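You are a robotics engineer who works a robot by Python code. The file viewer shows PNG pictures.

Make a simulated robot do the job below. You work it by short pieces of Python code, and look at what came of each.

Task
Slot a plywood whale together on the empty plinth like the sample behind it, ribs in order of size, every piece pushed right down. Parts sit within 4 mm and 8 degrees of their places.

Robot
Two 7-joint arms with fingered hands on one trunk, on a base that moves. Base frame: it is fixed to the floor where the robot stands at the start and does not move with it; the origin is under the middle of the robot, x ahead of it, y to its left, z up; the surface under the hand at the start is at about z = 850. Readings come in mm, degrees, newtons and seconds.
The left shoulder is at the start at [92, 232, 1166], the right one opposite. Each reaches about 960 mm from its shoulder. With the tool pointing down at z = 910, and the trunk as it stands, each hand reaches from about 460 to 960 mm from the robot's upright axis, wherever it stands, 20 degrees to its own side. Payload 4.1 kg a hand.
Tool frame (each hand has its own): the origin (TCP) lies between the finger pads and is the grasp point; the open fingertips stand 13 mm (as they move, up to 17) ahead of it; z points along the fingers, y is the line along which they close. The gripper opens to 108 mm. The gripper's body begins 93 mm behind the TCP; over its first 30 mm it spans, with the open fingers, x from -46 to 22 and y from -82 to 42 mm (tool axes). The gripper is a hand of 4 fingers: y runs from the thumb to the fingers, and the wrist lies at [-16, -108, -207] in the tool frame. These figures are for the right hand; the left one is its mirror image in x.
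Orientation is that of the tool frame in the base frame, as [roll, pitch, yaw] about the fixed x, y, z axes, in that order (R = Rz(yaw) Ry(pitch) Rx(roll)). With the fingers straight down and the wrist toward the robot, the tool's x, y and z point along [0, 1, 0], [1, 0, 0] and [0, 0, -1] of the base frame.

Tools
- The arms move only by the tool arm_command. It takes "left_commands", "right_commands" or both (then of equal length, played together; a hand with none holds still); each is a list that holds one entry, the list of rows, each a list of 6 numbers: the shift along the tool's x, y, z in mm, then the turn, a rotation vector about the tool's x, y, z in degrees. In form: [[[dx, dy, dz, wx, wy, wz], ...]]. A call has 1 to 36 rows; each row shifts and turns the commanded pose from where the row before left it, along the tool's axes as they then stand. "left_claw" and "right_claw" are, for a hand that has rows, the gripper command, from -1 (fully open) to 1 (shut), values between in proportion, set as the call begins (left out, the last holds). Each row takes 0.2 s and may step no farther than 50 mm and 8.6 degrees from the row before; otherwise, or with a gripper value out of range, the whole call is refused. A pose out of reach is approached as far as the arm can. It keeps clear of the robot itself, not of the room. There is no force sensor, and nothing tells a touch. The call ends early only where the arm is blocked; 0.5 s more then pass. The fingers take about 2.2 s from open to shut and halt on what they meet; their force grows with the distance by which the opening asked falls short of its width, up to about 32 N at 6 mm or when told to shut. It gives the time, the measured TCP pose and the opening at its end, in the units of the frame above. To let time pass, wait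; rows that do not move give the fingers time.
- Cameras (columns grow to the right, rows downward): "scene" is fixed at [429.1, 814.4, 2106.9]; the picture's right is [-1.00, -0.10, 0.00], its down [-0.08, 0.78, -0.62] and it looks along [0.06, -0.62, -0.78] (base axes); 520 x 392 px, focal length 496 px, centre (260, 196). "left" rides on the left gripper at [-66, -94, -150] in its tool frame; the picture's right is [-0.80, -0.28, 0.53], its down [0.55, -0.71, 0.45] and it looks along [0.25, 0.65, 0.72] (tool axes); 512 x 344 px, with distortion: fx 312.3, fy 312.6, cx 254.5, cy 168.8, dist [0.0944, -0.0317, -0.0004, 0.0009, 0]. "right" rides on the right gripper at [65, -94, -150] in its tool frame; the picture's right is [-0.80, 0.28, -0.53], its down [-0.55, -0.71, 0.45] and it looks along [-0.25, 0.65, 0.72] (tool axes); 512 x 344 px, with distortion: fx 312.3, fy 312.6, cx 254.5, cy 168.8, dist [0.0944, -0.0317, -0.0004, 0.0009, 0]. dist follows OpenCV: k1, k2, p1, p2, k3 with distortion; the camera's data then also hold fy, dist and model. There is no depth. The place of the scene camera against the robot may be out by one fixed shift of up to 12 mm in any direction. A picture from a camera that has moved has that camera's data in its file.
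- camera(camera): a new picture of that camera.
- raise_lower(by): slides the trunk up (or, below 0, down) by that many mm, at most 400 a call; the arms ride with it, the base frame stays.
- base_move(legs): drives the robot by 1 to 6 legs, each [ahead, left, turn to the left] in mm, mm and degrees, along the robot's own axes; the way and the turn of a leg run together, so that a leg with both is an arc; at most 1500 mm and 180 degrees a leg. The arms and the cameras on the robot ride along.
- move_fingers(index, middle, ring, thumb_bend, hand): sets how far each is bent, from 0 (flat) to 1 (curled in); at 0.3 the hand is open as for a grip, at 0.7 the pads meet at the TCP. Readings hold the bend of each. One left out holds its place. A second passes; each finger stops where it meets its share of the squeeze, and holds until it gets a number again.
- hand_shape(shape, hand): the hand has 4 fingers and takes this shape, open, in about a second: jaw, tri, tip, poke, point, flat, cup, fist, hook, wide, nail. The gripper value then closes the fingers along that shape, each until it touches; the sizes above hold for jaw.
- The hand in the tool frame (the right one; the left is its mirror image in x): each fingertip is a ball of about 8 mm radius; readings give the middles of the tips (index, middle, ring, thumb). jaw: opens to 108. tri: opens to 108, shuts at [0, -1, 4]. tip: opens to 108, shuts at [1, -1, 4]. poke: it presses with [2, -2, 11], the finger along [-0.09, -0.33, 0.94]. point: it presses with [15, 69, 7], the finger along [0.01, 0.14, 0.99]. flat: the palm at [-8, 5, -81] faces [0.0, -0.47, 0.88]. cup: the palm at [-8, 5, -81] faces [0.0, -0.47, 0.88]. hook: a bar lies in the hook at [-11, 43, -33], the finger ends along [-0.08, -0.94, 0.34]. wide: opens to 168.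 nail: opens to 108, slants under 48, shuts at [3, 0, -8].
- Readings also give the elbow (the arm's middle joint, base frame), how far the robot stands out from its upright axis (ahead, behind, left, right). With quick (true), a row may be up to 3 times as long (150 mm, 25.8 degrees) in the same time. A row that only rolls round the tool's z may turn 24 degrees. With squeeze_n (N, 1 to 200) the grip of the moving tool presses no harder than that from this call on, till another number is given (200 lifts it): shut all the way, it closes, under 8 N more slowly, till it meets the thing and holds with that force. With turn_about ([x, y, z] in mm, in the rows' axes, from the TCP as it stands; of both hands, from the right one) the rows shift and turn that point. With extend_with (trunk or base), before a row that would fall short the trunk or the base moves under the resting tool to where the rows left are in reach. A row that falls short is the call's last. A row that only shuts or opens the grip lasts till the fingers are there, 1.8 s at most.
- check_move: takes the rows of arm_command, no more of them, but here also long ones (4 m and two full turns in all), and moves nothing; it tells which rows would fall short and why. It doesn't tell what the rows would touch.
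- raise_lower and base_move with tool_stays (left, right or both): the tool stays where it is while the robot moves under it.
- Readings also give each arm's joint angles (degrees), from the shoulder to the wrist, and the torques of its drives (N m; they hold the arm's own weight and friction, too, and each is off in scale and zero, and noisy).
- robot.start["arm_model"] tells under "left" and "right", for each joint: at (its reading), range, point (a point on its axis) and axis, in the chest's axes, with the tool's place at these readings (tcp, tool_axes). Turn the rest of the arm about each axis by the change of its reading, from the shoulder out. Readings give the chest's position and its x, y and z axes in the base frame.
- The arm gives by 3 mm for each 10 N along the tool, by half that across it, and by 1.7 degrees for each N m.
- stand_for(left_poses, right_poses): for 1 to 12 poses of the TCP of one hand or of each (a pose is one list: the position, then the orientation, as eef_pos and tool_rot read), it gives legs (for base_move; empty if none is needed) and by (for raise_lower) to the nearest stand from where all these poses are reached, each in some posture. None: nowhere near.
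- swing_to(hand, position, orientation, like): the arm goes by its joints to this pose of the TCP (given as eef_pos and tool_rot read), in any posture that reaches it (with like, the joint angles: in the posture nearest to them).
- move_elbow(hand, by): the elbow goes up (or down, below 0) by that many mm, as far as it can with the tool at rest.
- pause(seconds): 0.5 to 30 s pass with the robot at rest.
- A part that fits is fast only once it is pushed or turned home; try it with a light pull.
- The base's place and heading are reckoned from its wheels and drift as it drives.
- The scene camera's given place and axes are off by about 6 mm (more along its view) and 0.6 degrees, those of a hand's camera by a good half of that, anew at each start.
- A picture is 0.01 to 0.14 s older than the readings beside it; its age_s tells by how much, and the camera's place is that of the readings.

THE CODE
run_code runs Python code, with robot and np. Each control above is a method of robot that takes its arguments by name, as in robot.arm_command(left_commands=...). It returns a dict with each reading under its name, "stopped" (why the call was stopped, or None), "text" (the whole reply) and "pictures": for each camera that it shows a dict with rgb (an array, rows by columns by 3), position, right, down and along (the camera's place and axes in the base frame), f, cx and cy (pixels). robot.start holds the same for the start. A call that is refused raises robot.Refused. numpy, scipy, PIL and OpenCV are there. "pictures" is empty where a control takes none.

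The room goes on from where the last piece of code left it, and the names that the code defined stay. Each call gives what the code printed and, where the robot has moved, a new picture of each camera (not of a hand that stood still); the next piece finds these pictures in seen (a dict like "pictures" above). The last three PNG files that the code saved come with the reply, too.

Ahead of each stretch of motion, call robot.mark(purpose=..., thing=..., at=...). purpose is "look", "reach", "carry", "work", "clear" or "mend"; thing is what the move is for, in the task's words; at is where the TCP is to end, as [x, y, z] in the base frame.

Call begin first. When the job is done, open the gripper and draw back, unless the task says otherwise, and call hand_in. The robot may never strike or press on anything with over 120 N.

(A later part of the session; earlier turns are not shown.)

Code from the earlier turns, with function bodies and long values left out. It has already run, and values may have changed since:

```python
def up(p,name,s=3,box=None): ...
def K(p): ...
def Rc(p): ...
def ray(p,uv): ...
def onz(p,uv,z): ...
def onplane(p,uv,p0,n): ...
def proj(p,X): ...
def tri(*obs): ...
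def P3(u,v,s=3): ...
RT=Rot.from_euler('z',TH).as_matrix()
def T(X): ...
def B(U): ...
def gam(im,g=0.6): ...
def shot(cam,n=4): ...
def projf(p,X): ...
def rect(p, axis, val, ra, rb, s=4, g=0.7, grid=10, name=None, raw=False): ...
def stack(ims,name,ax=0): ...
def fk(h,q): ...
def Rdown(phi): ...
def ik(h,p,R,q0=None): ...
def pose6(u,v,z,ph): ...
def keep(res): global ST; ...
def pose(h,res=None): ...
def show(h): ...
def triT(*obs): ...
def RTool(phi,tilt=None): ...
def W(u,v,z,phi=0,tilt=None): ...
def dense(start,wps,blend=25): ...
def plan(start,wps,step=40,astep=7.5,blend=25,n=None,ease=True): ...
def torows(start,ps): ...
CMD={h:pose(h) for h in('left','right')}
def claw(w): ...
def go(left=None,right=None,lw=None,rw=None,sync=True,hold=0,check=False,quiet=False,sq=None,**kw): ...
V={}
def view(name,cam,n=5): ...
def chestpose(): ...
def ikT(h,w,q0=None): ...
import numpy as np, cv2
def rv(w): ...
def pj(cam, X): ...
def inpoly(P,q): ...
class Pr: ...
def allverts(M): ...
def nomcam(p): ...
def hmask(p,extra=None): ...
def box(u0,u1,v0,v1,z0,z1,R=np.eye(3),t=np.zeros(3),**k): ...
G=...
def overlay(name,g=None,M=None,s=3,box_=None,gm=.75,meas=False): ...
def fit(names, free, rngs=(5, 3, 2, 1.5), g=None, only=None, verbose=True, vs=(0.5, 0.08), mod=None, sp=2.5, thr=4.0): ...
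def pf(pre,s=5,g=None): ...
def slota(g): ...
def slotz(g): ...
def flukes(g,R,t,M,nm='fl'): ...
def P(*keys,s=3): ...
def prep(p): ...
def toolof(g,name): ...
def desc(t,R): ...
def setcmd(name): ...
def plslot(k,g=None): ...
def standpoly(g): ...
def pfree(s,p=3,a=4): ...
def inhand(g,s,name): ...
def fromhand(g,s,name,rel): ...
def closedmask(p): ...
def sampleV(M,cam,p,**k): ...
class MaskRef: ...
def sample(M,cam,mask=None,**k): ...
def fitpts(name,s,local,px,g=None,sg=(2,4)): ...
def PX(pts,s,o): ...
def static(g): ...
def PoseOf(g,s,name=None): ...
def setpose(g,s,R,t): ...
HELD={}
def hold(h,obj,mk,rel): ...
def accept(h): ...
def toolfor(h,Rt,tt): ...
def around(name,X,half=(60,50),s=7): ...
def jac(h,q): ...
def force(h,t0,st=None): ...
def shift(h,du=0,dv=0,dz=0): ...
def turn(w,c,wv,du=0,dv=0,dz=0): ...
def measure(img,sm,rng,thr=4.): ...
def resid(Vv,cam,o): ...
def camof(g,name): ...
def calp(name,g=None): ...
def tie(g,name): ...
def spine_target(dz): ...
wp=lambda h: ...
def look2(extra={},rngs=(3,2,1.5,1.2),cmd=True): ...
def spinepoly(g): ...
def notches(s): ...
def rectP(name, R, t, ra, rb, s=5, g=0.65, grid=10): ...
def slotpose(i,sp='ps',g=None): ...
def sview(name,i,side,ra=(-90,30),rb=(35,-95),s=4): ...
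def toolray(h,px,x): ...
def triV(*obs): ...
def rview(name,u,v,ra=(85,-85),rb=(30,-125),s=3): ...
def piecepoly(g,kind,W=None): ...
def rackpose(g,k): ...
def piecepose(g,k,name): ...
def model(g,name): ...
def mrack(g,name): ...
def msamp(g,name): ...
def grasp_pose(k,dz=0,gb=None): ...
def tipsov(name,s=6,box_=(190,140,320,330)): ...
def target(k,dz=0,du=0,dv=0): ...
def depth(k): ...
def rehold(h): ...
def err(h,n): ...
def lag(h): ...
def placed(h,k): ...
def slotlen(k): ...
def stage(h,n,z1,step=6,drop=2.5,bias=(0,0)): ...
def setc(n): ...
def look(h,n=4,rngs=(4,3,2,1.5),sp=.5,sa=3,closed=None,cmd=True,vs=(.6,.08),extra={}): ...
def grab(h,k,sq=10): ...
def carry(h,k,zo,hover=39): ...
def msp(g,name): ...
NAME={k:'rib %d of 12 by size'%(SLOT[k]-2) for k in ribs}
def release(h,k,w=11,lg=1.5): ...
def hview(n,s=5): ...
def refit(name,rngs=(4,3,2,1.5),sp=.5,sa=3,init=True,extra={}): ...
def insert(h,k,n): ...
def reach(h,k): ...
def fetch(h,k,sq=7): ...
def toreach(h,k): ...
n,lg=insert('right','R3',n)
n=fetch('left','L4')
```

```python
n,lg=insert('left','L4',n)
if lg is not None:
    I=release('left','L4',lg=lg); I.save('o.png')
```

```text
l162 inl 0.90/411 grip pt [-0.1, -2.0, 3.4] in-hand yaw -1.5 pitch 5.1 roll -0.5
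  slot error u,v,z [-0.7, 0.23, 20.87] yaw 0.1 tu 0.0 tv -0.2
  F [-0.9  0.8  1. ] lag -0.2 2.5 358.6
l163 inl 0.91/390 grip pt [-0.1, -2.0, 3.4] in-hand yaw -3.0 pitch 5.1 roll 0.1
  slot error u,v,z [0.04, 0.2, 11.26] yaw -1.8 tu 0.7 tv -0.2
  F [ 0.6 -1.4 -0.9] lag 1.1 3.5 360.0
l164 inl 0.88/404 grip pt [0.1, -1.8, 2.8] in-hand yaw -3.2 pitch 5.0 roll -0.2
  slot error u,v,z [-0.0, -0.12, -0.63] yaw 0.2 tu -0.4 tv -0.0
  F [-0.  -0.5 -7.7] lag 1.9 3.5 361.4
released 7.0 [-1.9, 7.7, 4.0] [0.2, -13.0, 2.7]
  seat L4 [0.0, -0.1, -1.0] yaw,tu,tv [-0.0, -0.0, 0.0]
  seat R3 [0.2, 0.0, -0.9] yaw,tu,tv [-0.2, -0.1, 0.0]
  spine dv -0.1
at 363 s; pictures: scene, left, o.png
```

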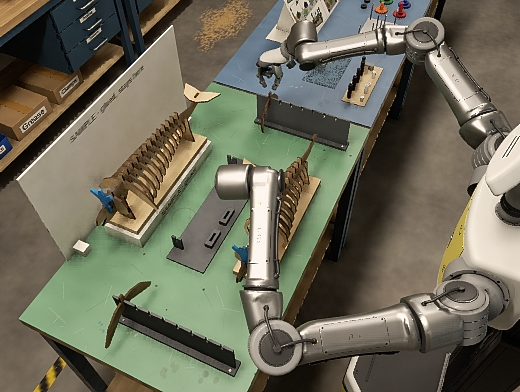

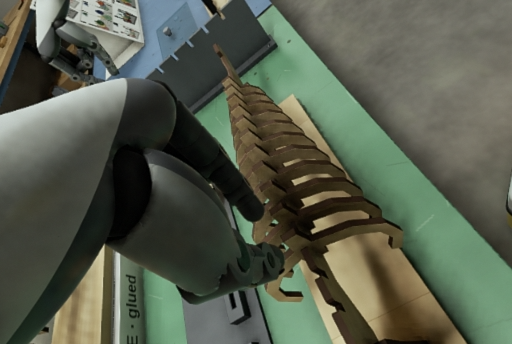

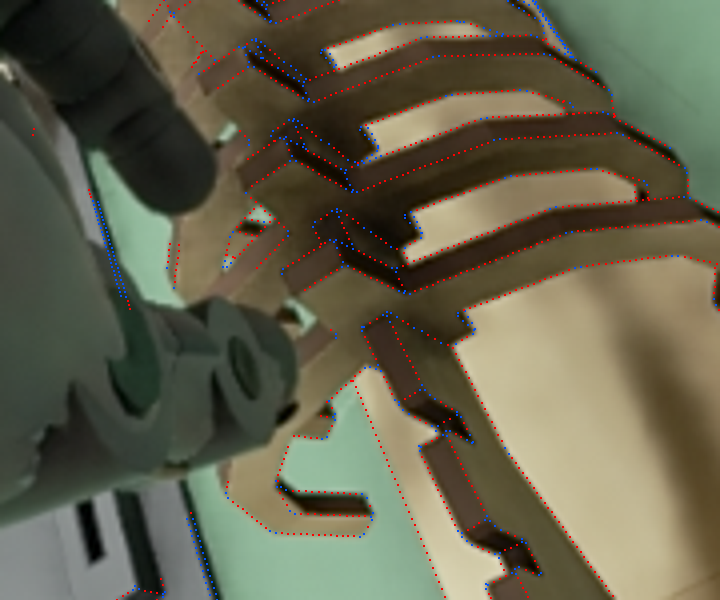

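```python
toreach('left','L7')
print(ST['right_fingertips'],ST['left_fingertips'])
print(depth('R6'),depth('L7'))
for k in ['R6','L7']:
    print(k,np.round(target(k)[1],1), np.round(T(grasp_pose(k)[0]),1))
```

```text
[[-0.1, 17.0, 5.8], [-9.3, -4.3, -50.7], [-26.9, -8.6, -60.7], [-1.0, -18.1, 3.5]] [[-0.2, 17.4, 3.9], [9.4, -4.4, -51.1], [26.5, -7.8, -60.0], [0.3, -17.7, 3.7]]
113.48410873269543 81.35194237651223
R6 [ 460.3  217.7 1007.9] [ 679.1 -305.5  992.2]
L7 [ 460.   241.7 1005.7] [693.4 545.5 992.3]
at 367 s; pictures: scene, left
```

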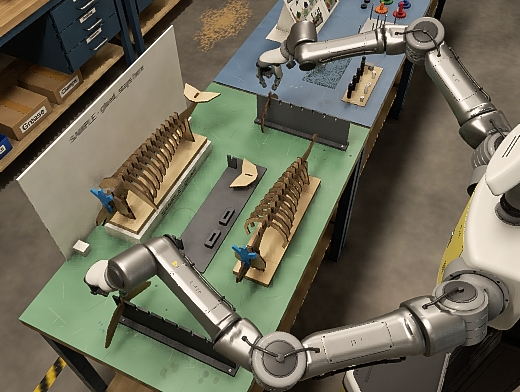

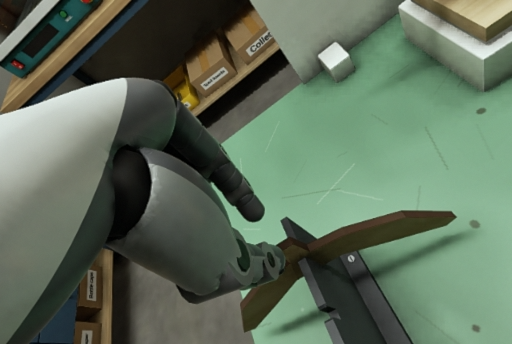

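```python
n=fetch('right','R6')
print(n,HELD['right']['q'])
```

```text
[1.0, 7.6, 4.8] [0.7, -9.7, 3.3] 0.4 369.5
tool-piece [-0.6  0.7 21.8]
r168 inl 0.61/387 grip pt [-0.5, -2.7, 4.7] in-hand yaw 4.8 pitch 1.0 roll -0.7
  slot error u,v,z [-4.05, -2.34, 104.52] yaw 4.7 tu 1.0 tv -0.0
r169 inl 0.67/381 grip pt [-0.1, -1.9, 3.8] in-hand yaw 4.1 pitch 1.7 roll -0.6
  slot error u,v,z [2.07, 2.04, 39.74] yaw -0.7 tu -0.3 tv -0.6
  F [ 1.6  1.5 -1.3] lag 1.1 0.0 377.7
r169 0.6692913385826772
at 378 s; pictures: scene, right
```

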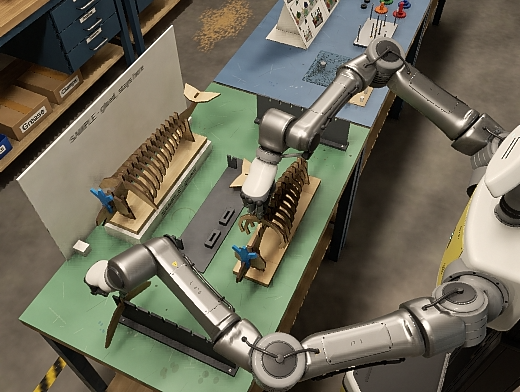

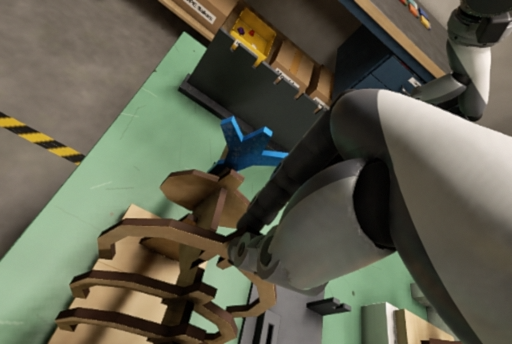

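```python
print({k:round(G[k],2) for k in G if k[0]=='W'})
overlay(n,s=4,box_=(60,130,300,344)).save('o.png')
```

```text
{'WL0': 40, 'WL1': 60, 'WL2': 28, 'WL3': 48, 'WL4': 68, 'WL5': 36, 'WL6': 56, 'WR1': 32, 'WR2': 52, 'WR3': 64, 'WR4': 44, 'WR6': 72}
at 378 s; pictures: o.png
```

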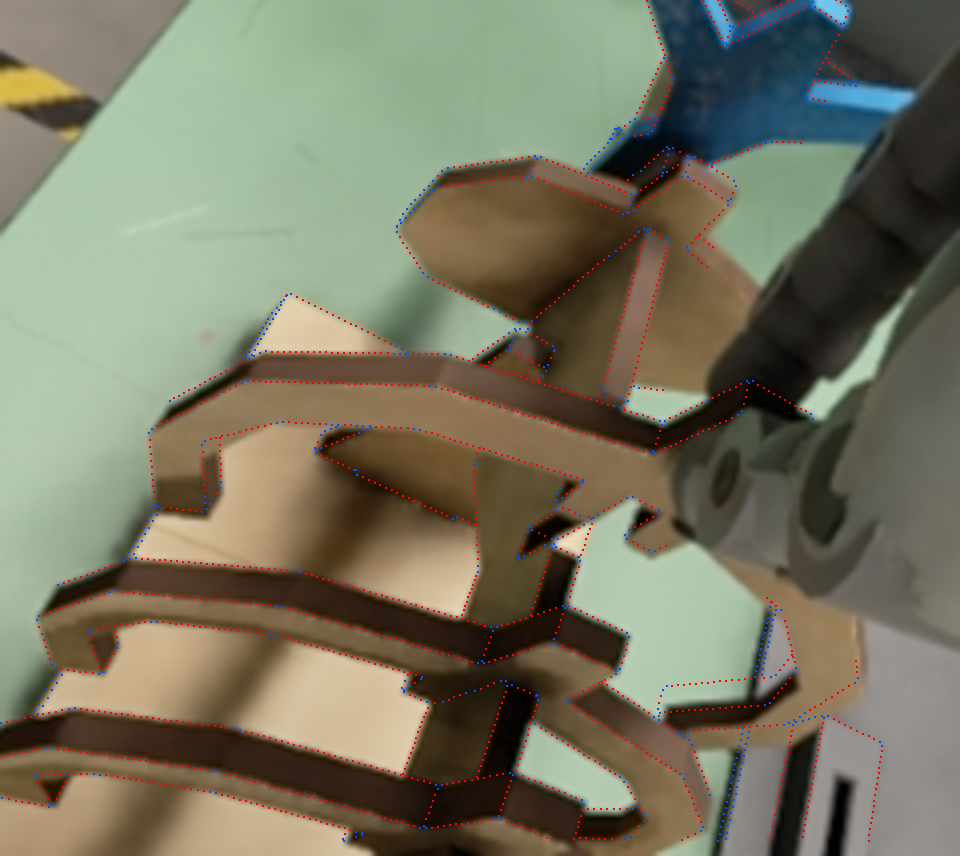

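```python
def refit2(name,grid=None,extra={}):
    p=V[name];h=p['cam'];H=HELD[h];s='H'+name;mk=H['mk']
    M0=model(G,name);pr=M0[mk];R0,t0=PoseOf(G,s);Rl=R0.T@pr.R;tl=R0.T@(pr.t-t0)
    def m1(g,nm):
        R,t=PoseOf(g,s);return {mk:Pr(pr.P,pr.th,R@Rl,t+R@tl)}
    def qual(g):
        M=model(g,name);cm=camof(g,name);sm=sample(M,cm,p['mask'],sp=1.5,only=[mk]);o=measure(p['img'],sm,1.5,3)
        return (np.abs(resid(allverts(M),cm,o))<.6).sum()/max(1,sm['U'].sum()),sm['U'].sum()
    rel=H['new'];c=rel[0]@H['gp']+rel[1]
    g2=dict(G);fr2={k:(g2[k],v) for k,v in pfree(s,1.5,10).items()}
    out=[]
    for wz in(0,-3,3,-6,6):
        for wx in(0,3,-3,6):
            for wy in(0,3,-3):
                Q=rv([wx,wy,wz]);g3=dict(G);fromhand(g3,s,name,(Q@rel[0],Q@(rel[1]-c)+c))
                fit([name],fr2,rngs=(4,2.5,1.5),vs=None,verbose=False,sp=2.5,thr=3,g=g3,mod=m1);qq,_=qual(g3)
                out.append((qq,{k:g3[k] for k in fr2}))
    out.sort(key=lambda x:-x[0])
    for q,d in out[:6]: print(round(q,2),np.round(list(d.values()),1))
    G.update(out[0][1]);fit([name],fr2,rngs=(1.5,1.2),vs=None,verbose=False,only=[mk],sp=1.5,thr=3);q,N=qual(G)
    H['new']=inhand(G,s,name);H['q']=q;Rr=H['new'][0]
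    print(name,'inl %.2f/%d'%(q,N),'grip pt',np.round(Rr@H['gp']+H['new'][1],1).tolist(),'in-hand yaw %.1f pitch %.1f roll %.1f'%(np.degrees(np.arctan2(Rr[0,0],Rr[1,0])),np.degrees(Rr[1,2]),np.degrees(Rr[0,2])))
refit2(n);err('right',n)
overlay(n,s=4,box_=(60,130,300,344)).save('o.png')
```

```text
0.89 [ 460.1  217.7 1068.3   88.7   -1.    -1.6]
0.77 [ 460.7  218.2 1068.2   89.1   -0.2   -2.4]
0.71 [ 460.3  218.3 1066.8   88.1   -2.5   -1. ]
0.7 [ 460.4  218.4 1066.7   88.1   -2.4   -1.1]
0.67 [ 460.8  218.2 1067.3   90.1   -0.4   -0.6]
0.65 [ 460.2  218.3 1067.5   87.1   -1.    -3.1]
r169 inl 0.89/393 grip pt [0.6, -2.5, 2.5] in-hand yaw 2.7 pitch 2.6 roll 0.2
  slot error u,v,z [1.79, 0.64, 41.03] yaw -2.1 tu -1.0 tv -1.6
at 378 s; pictures: o.png
```

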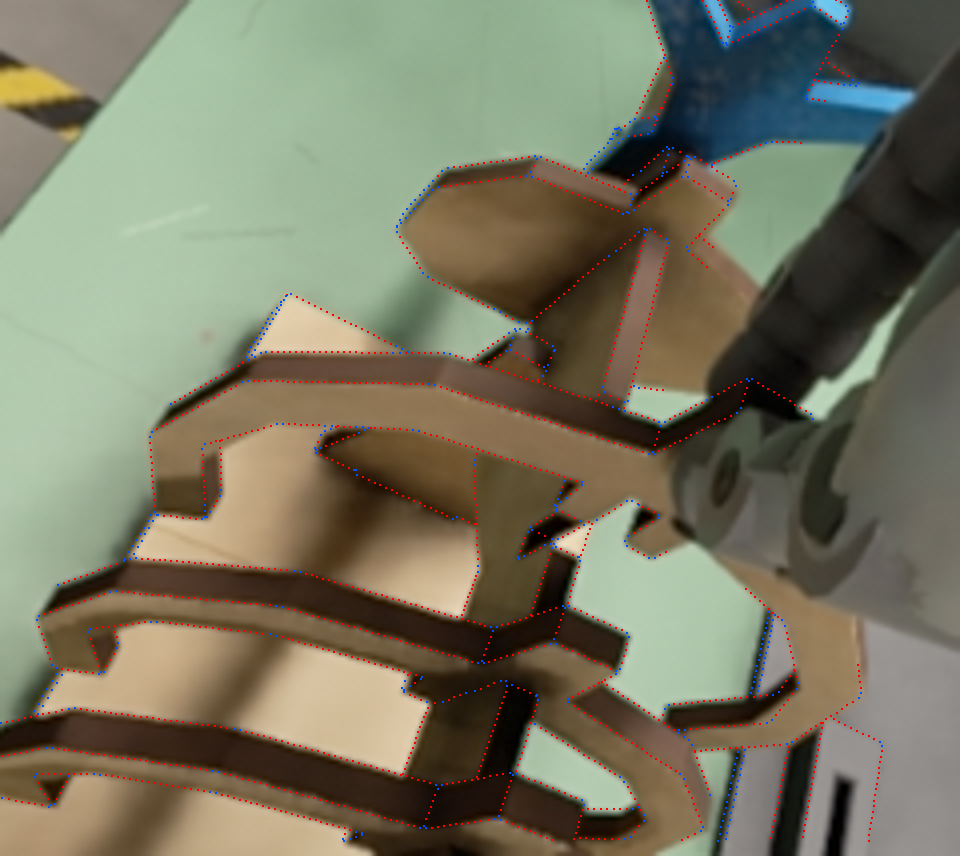

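```python
n,lg=insert('right','R6',n)
if lg is not None:
    I=release('right','R6',lg=lg); I.save('o.png')
```

```text
r170 inl 0.87/374 grip pt [0.0, -0.9, 3.2] in-hand yaw 0.0 pitch 9.1 roll -0.8
  slot error u,v,z [0.32, -4.16, 21.56] yaw -3.0 tu 1.0 tv -6.6
  F [-0.7  0.3  0.2] lag 0.1 0.0 379.0
r171 inl 0.88/338 grip pt [0.0, -2.7, 3.6] in-hand yaw 0.7 pitch 8.0 roll -0.1
  slot error u,v,z [0.15, 0.1, 8.06] yaw 0.8 tu -0.4 tv 1.0
  F [-0.8 -0.2  0.6] lag -1.8 0.0 380.7
r172 inl 0.86/331 grip pt [0.2, -1.4, 2.8] in-hand yaw 0.7 pitch 10.3 roll -0.4
  slot error u,v,z [-0.32, -2.42, 2.32] yaw -0.1 tu 0.3 tv -2.5
  F [-0.3 -1.9 -7. ] lag 4.8 0.0 382.1
STOP 3
at 383 s; pictures: scene, right
```

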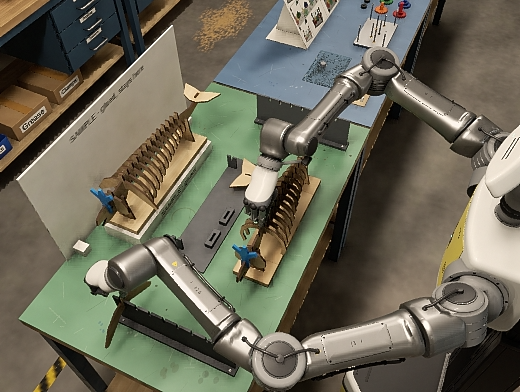

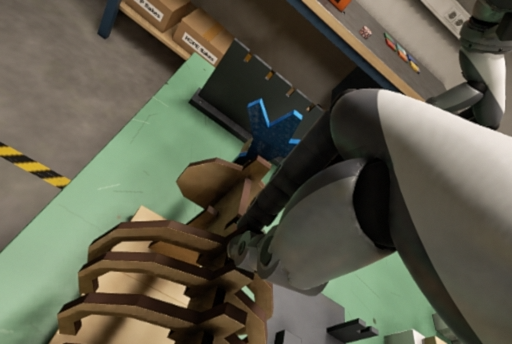

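```python
print(ST['right_fingertips'],ST['right_grip_width'])
t,R=toolof(G,n);print(np.round(t,1),np.round(R,2))
for i in (0,3): print(np.round(t+R@np.array(ST['right_fingertips'][i]),1))
print(G['tb_h'],np.round(slotpose(4)[1],1),np.round(slotpose(3)[1],1))
a=overlay(n,s=5,box_=(50,140,290,344));a.save('o.png')
from PIL import Image
im=V[n]['img'];im=np.asarray(im);print(im.dtype,im.max())
Image.fromarray(np.clip(255*(im/255.)**.6,0,255).astype(np.uint8)).crop((50,140,290,344)).resize((1200,1020),Image.BICUBIC).save('o2.png')
```

```text
[[1.2, 6.8, 5.1], [-9.5, -2.5, -64.0], [-27.1, -3.7, -71.1], [1.4, -8.3, 3.2]] 0.0
[ 459.9  216.3 1031.5] [[-1.  -0.   0. ]
 [ 0.   1.   0.1]
 [-0.   0.1 -1. ]]
[ 458.7  223.8 1027.3]
[ 458.5  208.5 1027.2]
22.78672959385305 [ 460.6  193.6 1009.9] [ 460.3  217.7 1007.9]
float32 243.25
at 383 s; pictures: o.png, o2.png
```

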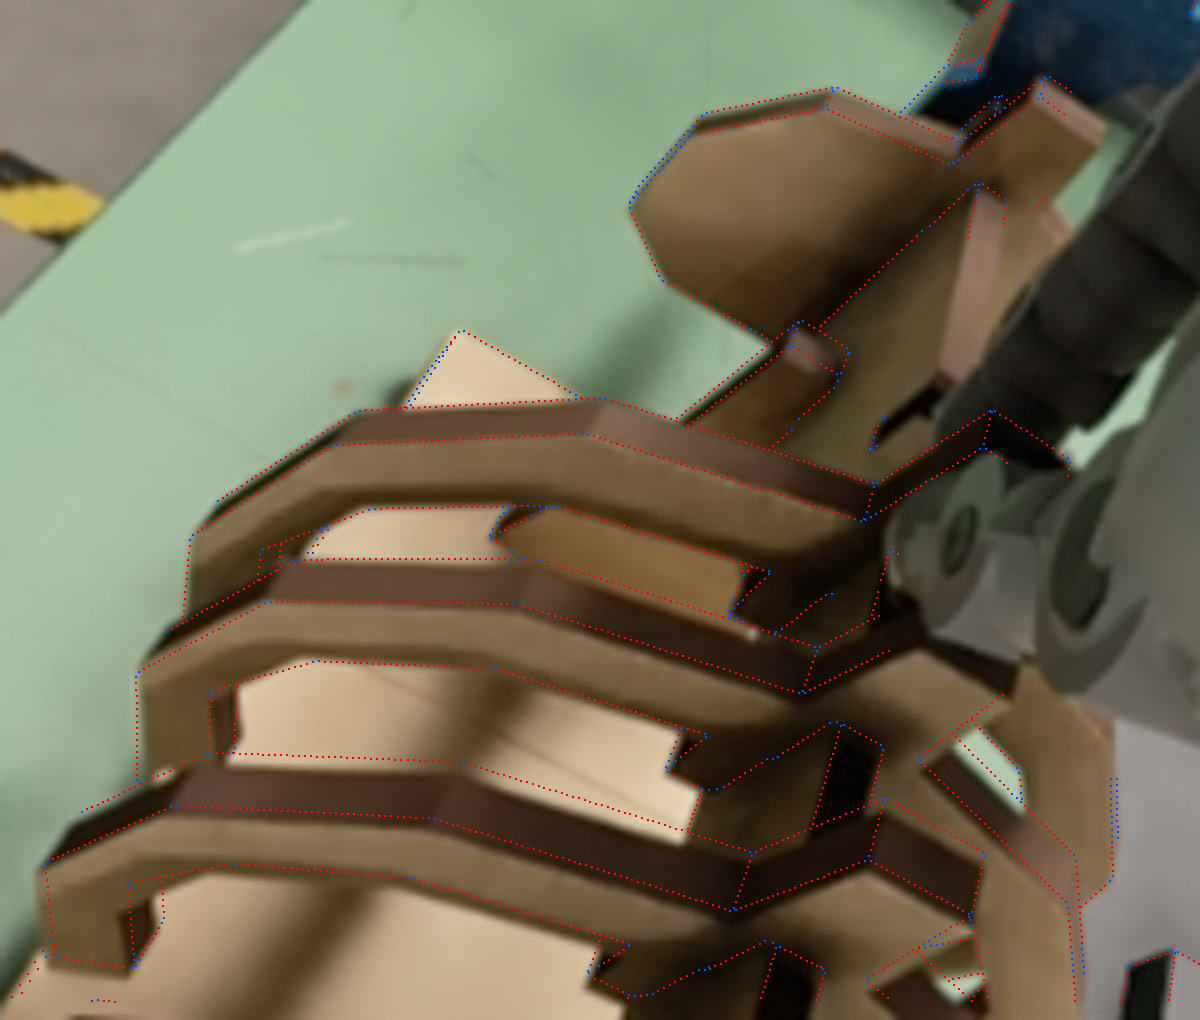

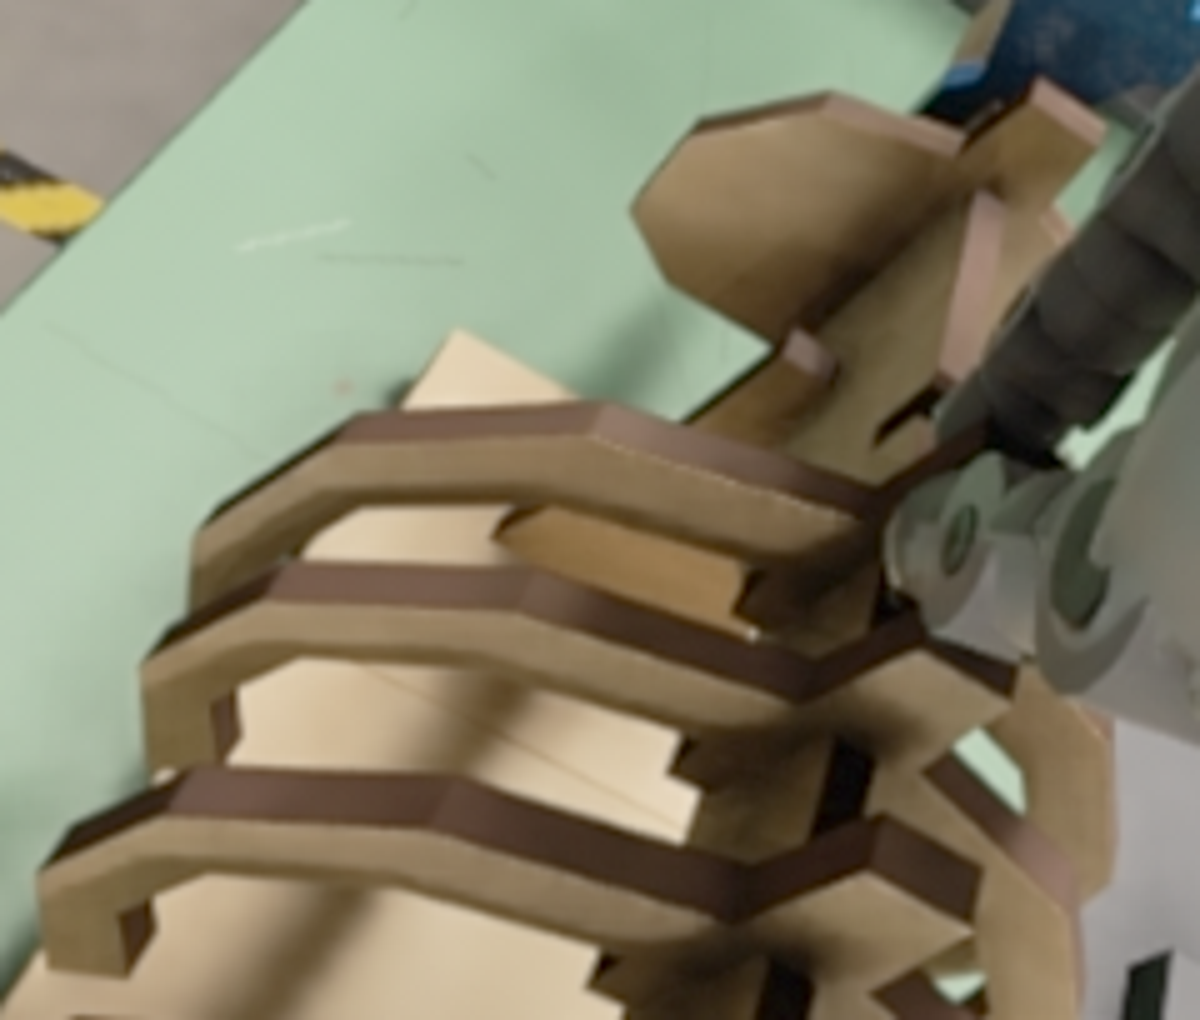

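```python
g_=dict(G);fr={'ps_v':(G['ps_v'],2)}
for q in ['L4','R3','R5']: fr.update(pfree('q'+q,1.5,2))
fr.update(pfree('H'+n,2,3))
fit([n],fr,rngs=(3,2.5,1.5),sp=1.5,g=g_,verbose=False)
for q in ['L4','R3','R5']:
    R,t=PoseOf(g_,'q'+q);print('  seat',q,np.round(t-target(q)[1],1).tolist(),'yaw,tu,tv',np.round([g_['q%s_a'%q]-G['q%s_a'%q],g_['q%s_tu'%q],g_['q%s_tv'%q]],1).tolist())
print(g_['ps_v']-G['ps_v'])
R,t=PoseOf(g_,'H'+n);print(t-target('R6')[1],g_['H'+n+'_tu'],g_['H'+n+'_tv'],g_['H'+n+'_a'])
print(toolof(g_,n)[0],toolof(G,n)[0],T(pose('right')[0]),T(CMD['right'][0]))
overlay(n,g=g_,s=5,box_=(50,140,290,344)).save('o.png')
```

```text
seat L4 [-0.2, -1.5, -0.2] yaw,tu,tv [0.0, -0.0, 1.9]
  seat R3 [-0.1, -1.4, 0.2] yaw,tu,tv [-0.1, -0.1, -0.1]
  seat R5 [-0.1, 0.3, -0.6] yaw,tu,tv [-0.2, -1.0, -1.1]
-1.1601007600377926
[-0.  -1.1  2.2] 0.2412940300681865 -2.495155437675996 90.71665756055788
[ 460.1  216.9 1031. ] [ 459.9  216.3 1031.5] [ 462.4  216.6 1031. ] [ 459.8  217.5 1026.6]
at 383 s; pictures: o.png
```

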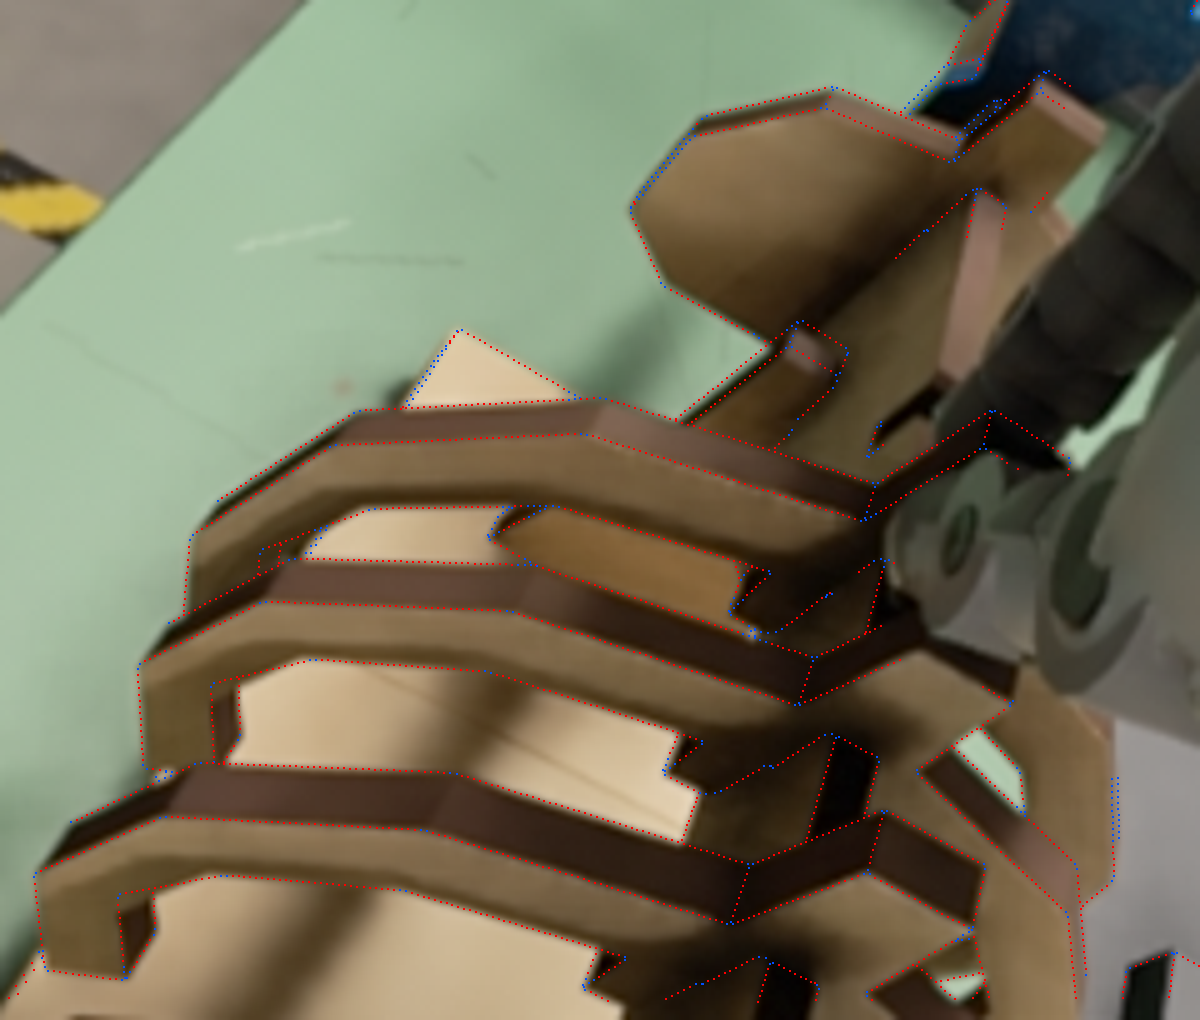

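```python
robot.mark(purpose='work',thing=NAME['R6'],at=toolfor('right',*target('R6'))[0].tolist())
h='right';t,R=toolof(g_,n);w=(B(t),RT@R);c=t+R@[0.5,-.8,4]
tq=np.array(ST[h+'_joint torques'])
go(right=[turn(w,c,[-5,0,0],0,0.3,-.5),turn(w,c,[-10,0,0],0,0.6,-1.5)],step=4,blend=1,quiet=True)
print(force(h,tq))
rehold(h);Q=rv([0,0,0])
# predicted in-hand pose: rib stays upright in its slot
Rt,tt=target('R6',1);p_,R_=CMD[h];Rw=RT.T@R_;HELD[h]['rel']=(Rw.T@Rt,Rw.T@(tt-T(p_)))
n=look(h,sp=1.5,sa=4,cmd=False);err(h,n);print('lag',toolof(G,n)[0]-T(CMD[h][0]),ST['right_fingertips'])
overlay(n,s=5,box_=(50,140,290,344)).save('o.png')
```

```text
[0.7 1.5 7.9]
r173 inl 0.90/318 grip pt [-0.1, -3.2, 4.1] in-hand yaw 0.8 pitch -0.6 roll -1.1
  slot error u,v,z [-0.26, -1.33, 1.27] yaw 0.1 tu 0.8 tv -2.0
lag [0.  0.8 1.2] [[1.2, 6.8, 5.1], [-9.5, -2.5, -64.0], [-27.1, -3.7, -71.1], [0.7, -9.6, 2.9]]
at 384 s; pictures: scene, right, o.png
```

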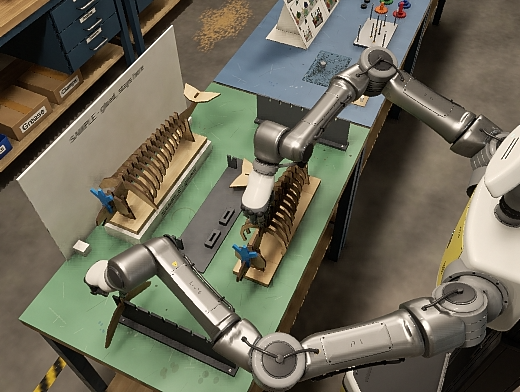

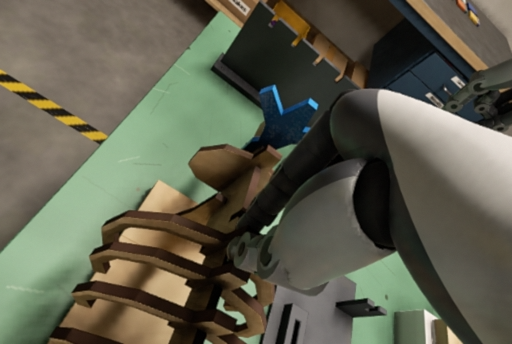

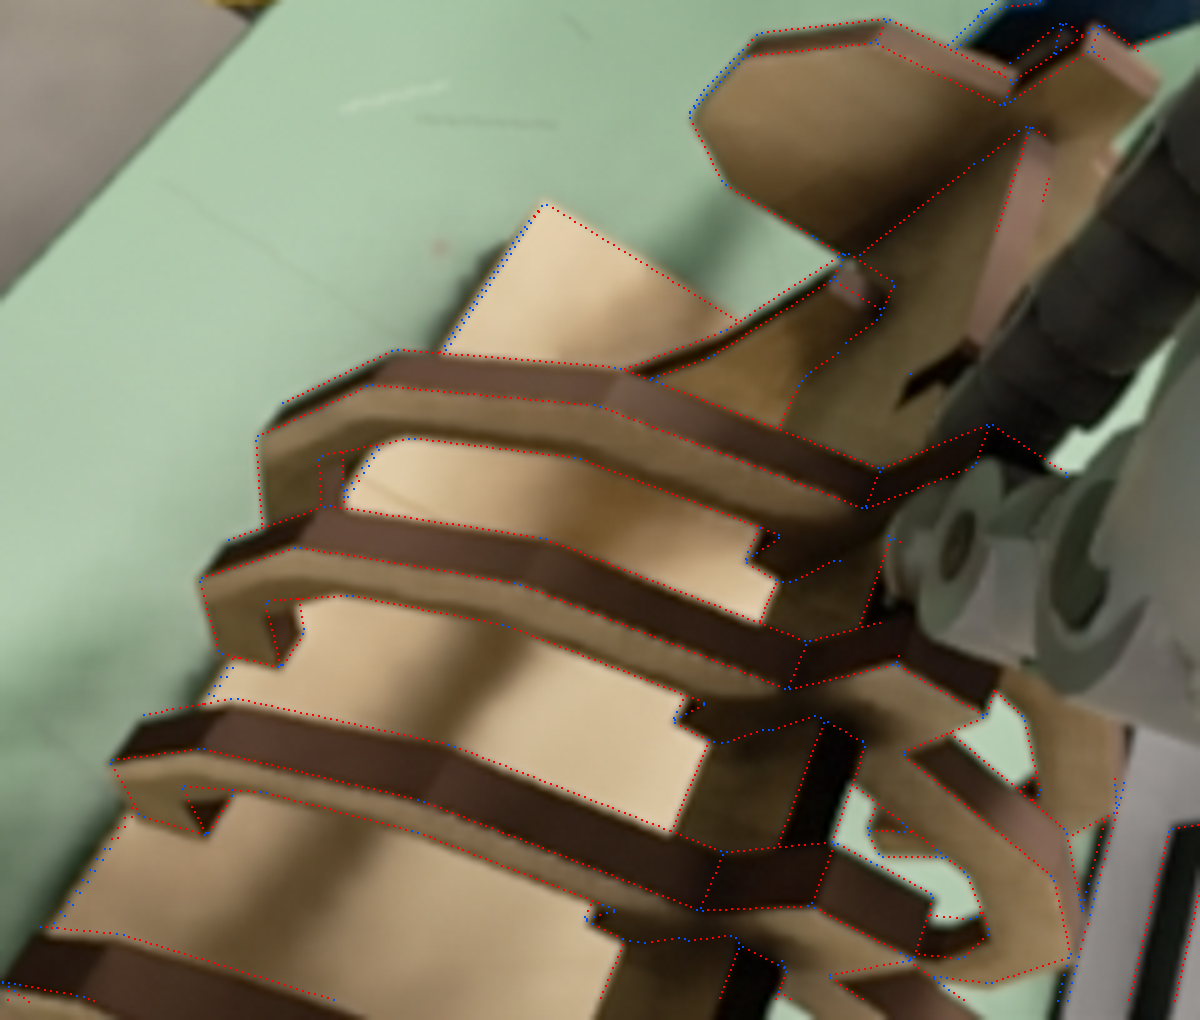

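```python
setc(n);rehold(h);tq=np.array(ST[h+'_joint torques'])
go(right=[shift(h,0,0,-4.5)],step=3,quiet=True);F=force(h,tq)
n=look(h,sp=1,sa=4,cmd=False);lg=toolof(G,n)[0][2]-CMD[h][0][2];err(h,n);print(F,lg,ST['right_fingertips'])
def seats(n,qs,held=None):
    g_=dict(G);fr={'ps_v':(G['ps_v'],2)}
    for q in qs: fr.update(pfree('q'+q,1.5,2))
    if held: fr.update(pfree('H'+n,2,3))
    fit([n],fr,rngs=(3,2.5,1.5),sp=1.5,g=g_,verbose=False)
    for q in qs:
        R,t=PoseOf(g_,'q'+q);print('  seat',q,np.round(t-target(q)[1],1).tolist(),'yaw,tu,tv',np.round([g_['q%s_a'%q]-G['q%s_a'%q],g_['q%s_tu'%q],g_['q%s_tv'%q]],1).tolist())
    if held: R,t=PoseOf(g_,'H'+n);print('  held',np.round(t-target(held)[1],1),np.round([g_['H'+n+'_tu'],g_['H'+n+'_tv']],1))
    print('  spine dv %.1f'%(g_['ps_v']-G['ps_v']));return g_
g_=seats(n,['L4','R3','R5'],'R6')
overlay(n,g=g_,s=5,box_=(50,140,290,344)).save('o.png')
```

```text
r174 inl 0.89/317 grip pt [-0.0, -2.1, 2.9] in-hand yaw 1.1 pitch -1.2 roll -1.6
  slot error u,v,z [0.21, -0.4, -0.85] yaw 0.5 tu 1.0 tv -1.1
[-0.1 -1.2 -6.4] 1.8127025389503615 [[1.5, 7.4, 4.9], [-9.5, -2.5, -64.0], [-27.1, -3.7, -71.1], [0.7, -9.6, 2.9]]
  seat L4 [0.0, -0.5, -0.4] yaw,tu,tv [-0.0, 0.4, 1.5]
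  seat R3 [0.0, -0.2, 0.1] yaw,tu,tv [-0.0, 0.2, -0.1]
  seat R5 [-0.2, 0.5, -0.7] yaw,tu,tv [-0.2, -0.7, -0.6]
  held [ 0.5 -0.1 -0.4] [ 1.  -1.1]
  spine dv -0.4
at 385 s; pictures: scene, o.png
```

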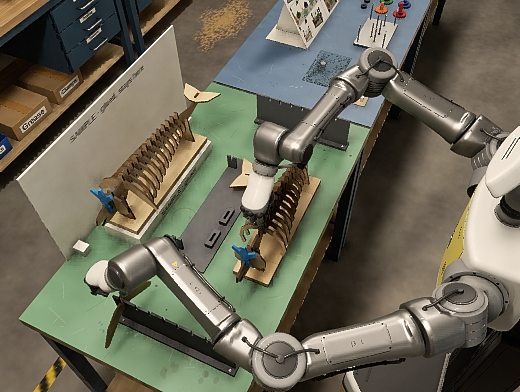

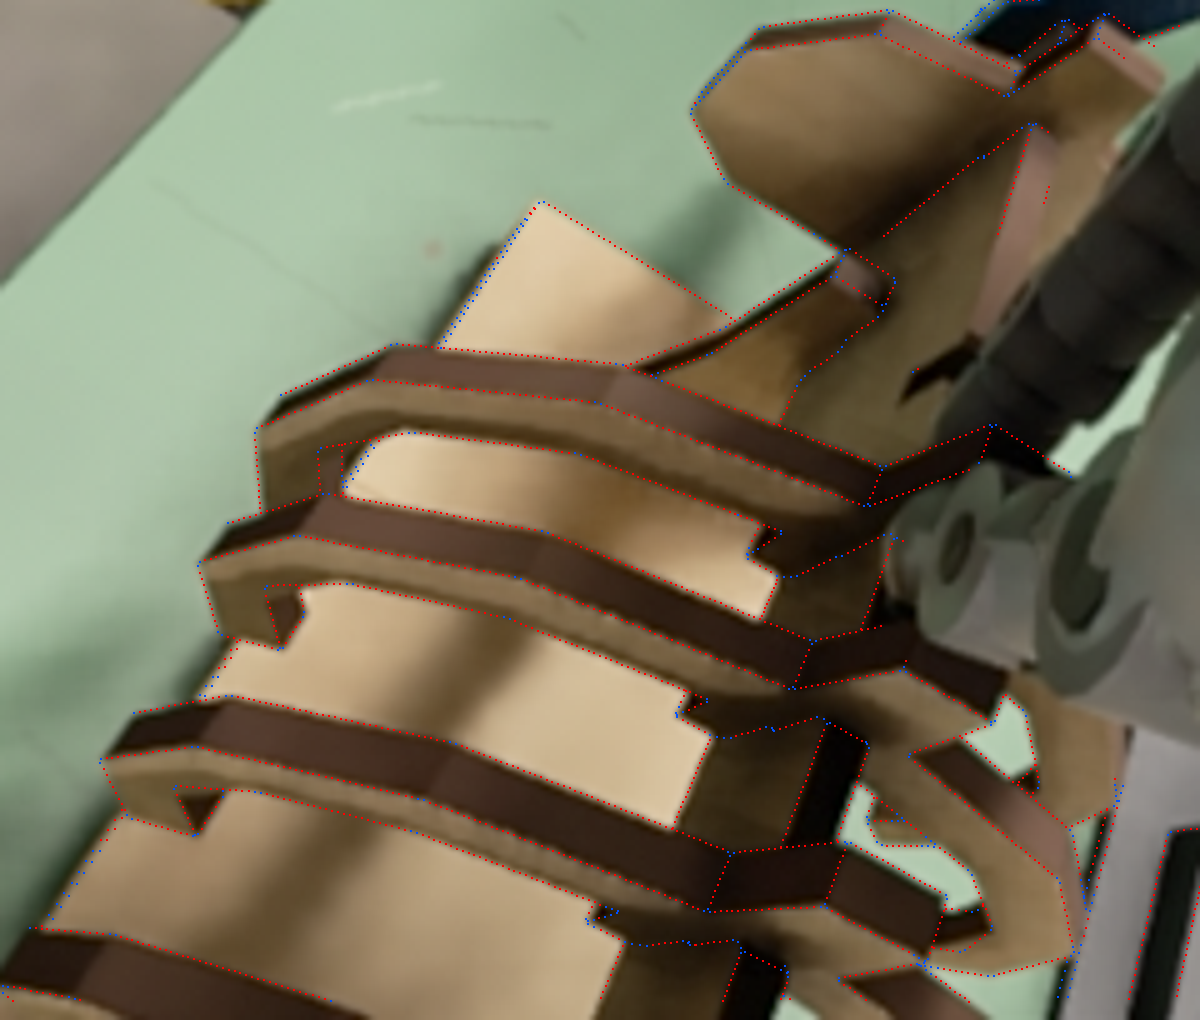

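```python
k='R6';robot.mark(purpose='clear',thing=NAME[k],at=(CMD[h][0]+[0,0,55]).tolist())
go(right=[shift(h,0,1.2,lg)],rw=9,hold=2,quiet=True);print('released',ST[h+'_grip_width'],ST[h+'_fingertips'][0],ST[h+'_fingertips'][3])
placed(h,k);t=target(k)[1]
go(right=[shift(h,0,1,30),W(t[0],t[1]-18,t[2]+78,90.7)],rw=12,blend=12,step=25,quiet=True)
n=look(h,n=3);g_=seats(n,['L4','R3','R6','R5'])
overlay(n,g=g_,s=4,box_=(50,100,330,344)).save('o.png')
```

```text
released 5.8 [1.3, 9.3, 5.0] [-1.0, -13.6, 2.8]
  seat L4 [0.0, 0.1, -0.7] yaw,tu,tv [-0.0, -0.0, -0.1]
  seat R3 [0.3, 0.1, -0.8] yaw,tu,tv [-0.0, -0.0, -0.1]
  seat R6 [0.2, 0.0, -0.6] yaw,tu,tv [-0.0, -0.0, -0.2]
  seat R5 [0.8, -0.1, -0.3] yaw,tu,tv [0.2, 0.7, -0.1]
  spine dv 0.3
at 387 s; pictures: scene, right, o.png
```

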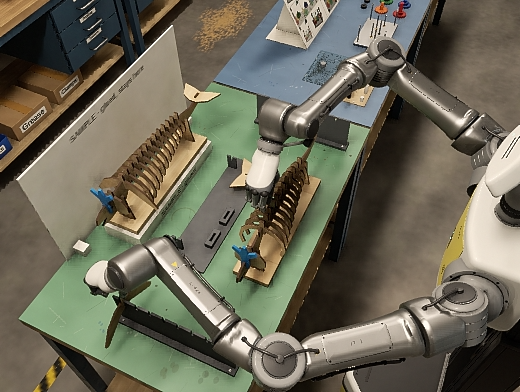

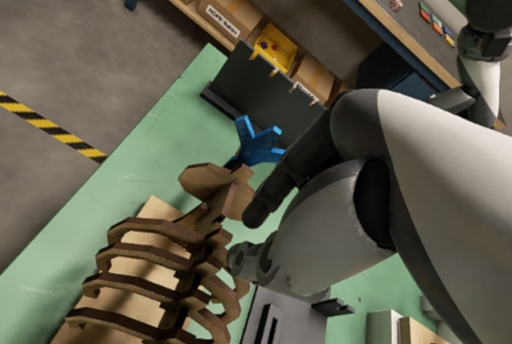

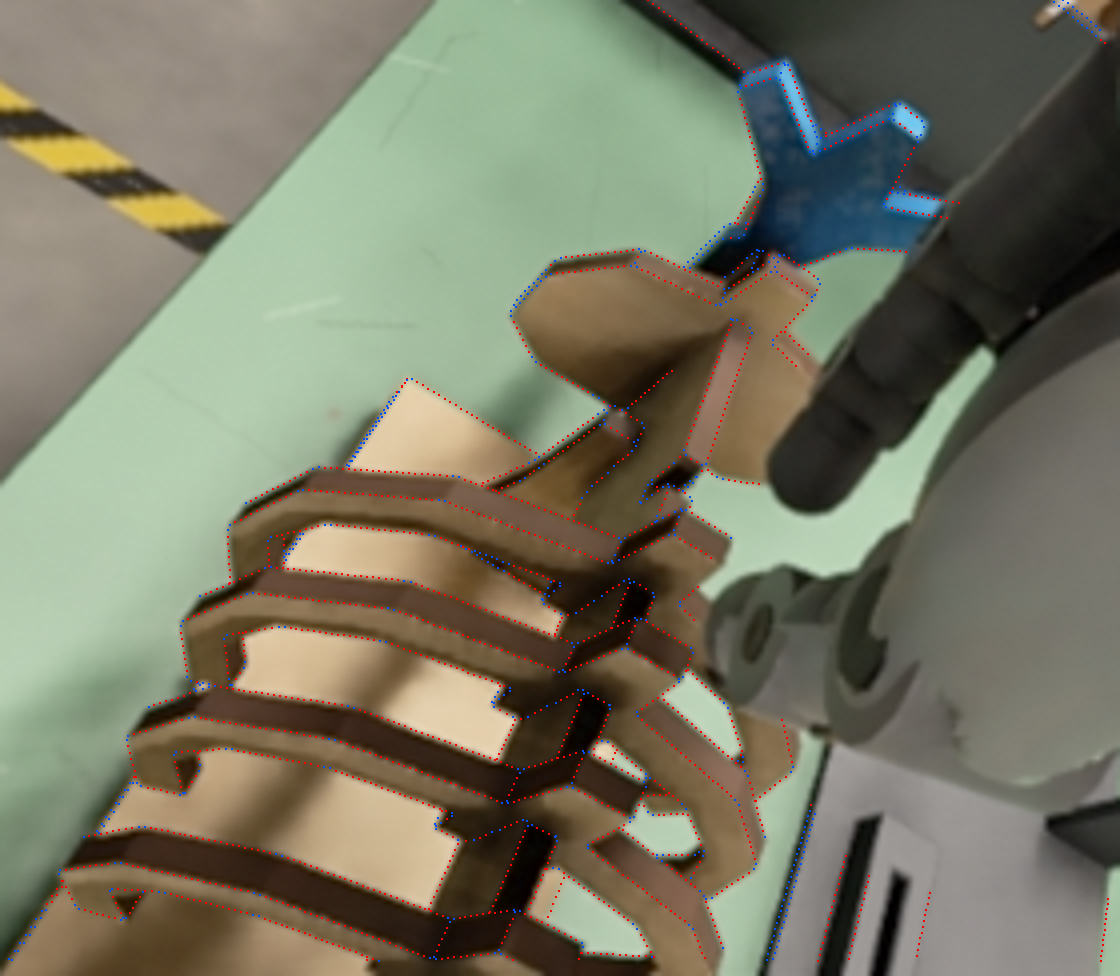

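```python
P=np.array(spinepoly(G));print(np.round(P[P[:,0]<-150],1).tolist())
print({k:round(G[k],2) for k in G if k.startswith('fl')})
print(ST['right_joint angles'] if 'right_joint angles' in ST else [k for k in ST])
print([ (j['range']) for j in robot.start['arm_model']['right']['joints']] if 'joints' in robot.start['arm_model']['right'] else robot.start['arm_model']['right'])
```

```text
[[-222.7, 42.9], [-239.8, 48.7], [-253.6, 50.3], [-254.2, 60.8], [-276.3, 60.9], [-277.3, 50.3], [-287.1, 50.3], [-291.0, 48.7], [-276.0, 33.0], [-228.4, 18.2], [-197.1, 12.5], [-191.6, 3.4], [-180.9, 2.4], [-179.8, 4.9], [-179.8, 18.5], [-173.4, 18.5], [-173.4, 4.9], [-172.3, 2.4], [-163.5, 2.4]]
{'fl_u': np.float64(625.82), 'fl_v': np.float64(-27.33), 'fl_z': np.float64(878.15), 'fl_a': np.float64(6.1), 'fl_tu': 0, 'fl_tv': 0}
[103.7, 39.5, -76.8, 95.7, 118.7, -53.5, -16.5]
{'at': [71.03, 74.19, -31.89, 99.58, -104.05, 93.14, -142.73], 'range': [[-66.0, 170.0], [-23.0, 147.0], [-147.0, 147.0], [2.0, 144.0], [-164.0, 164.0], [-115.0, 115.0], [-172.0, 172.0]], 'point': [[65.2, -164.8, 0.7], [85.7, -234.0, 14.9], [144.8, -332.0, 24.2], [304.6, -546.0, 63.3], [387.4, -506.1, 124.3], [490.1, -318.4, 218.3], [523.5, -318.4, 174.6]], 'axis': [[-0.0012, -0.9551, 0.2963], [-0.3214, -0.2802, -0.9046], [0.5146, -0.8535, 0.0815], [-0.5052, -0.225, 0.8332], [0.5975, 0.6054, 0.5258], [-0.4815, 0.7952, -0.3685], [0.6076, -0.0002, -0.7943]], 'slides': [False, False, False, False, False, False, False], 'tcp': [599.8, -302.3, 12.1], 'tool_axes': [[-0.0005, 1.0, -0.0007], [1.0, 0.0005, 0.0072], [0.0072, -0.0007, -1.0]]}
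at 387 s; pictures: none, as the robot has not moved
```

```python
print({k:round(float(G[k]),1) for k in G if k.startswith('fs')})
def track(h,ws,q=None):
    q=np.array(ST[h+'_joint angles'] if q is None else q,float);out=[]
    ps=plan(pose(h),ws,step=30,astep=6,blend=20)
    for i,w in enumerate(ps):
        r=ikT(h,w,q)
        q=r[0] if isinstance(r,tuple) else r
        if i%4==0 or i==len(ps)-1: print(np.round(T(w[0])).tolist(),np.round(q).tolist(),r[1:] if isinstance(r,tuple) else '')
print(ikT('right',pose('right')))
```

```text
{'fs_n': 23.4, 'fs_ta': 42.4, 'fs_tb': 66.3, 'fs_ma': -7.0, 'fs_mb': 44.6, 'fs_fa': -29.6, 'fs_fb': 14.1, 'fs_sl': 12.0, 'fs_sw': 3.1, 'fs_ka': 34.3, 'fs_kb': 30.1}
(array([ 89.5,  34.4, -57.3,  95.5, 103.3, -68.8, -10.6]), np.float64(0.0004215175701820341), np.float64(46.20052698606784))
at 387 s; pictures: none, as the robot has not moved
```

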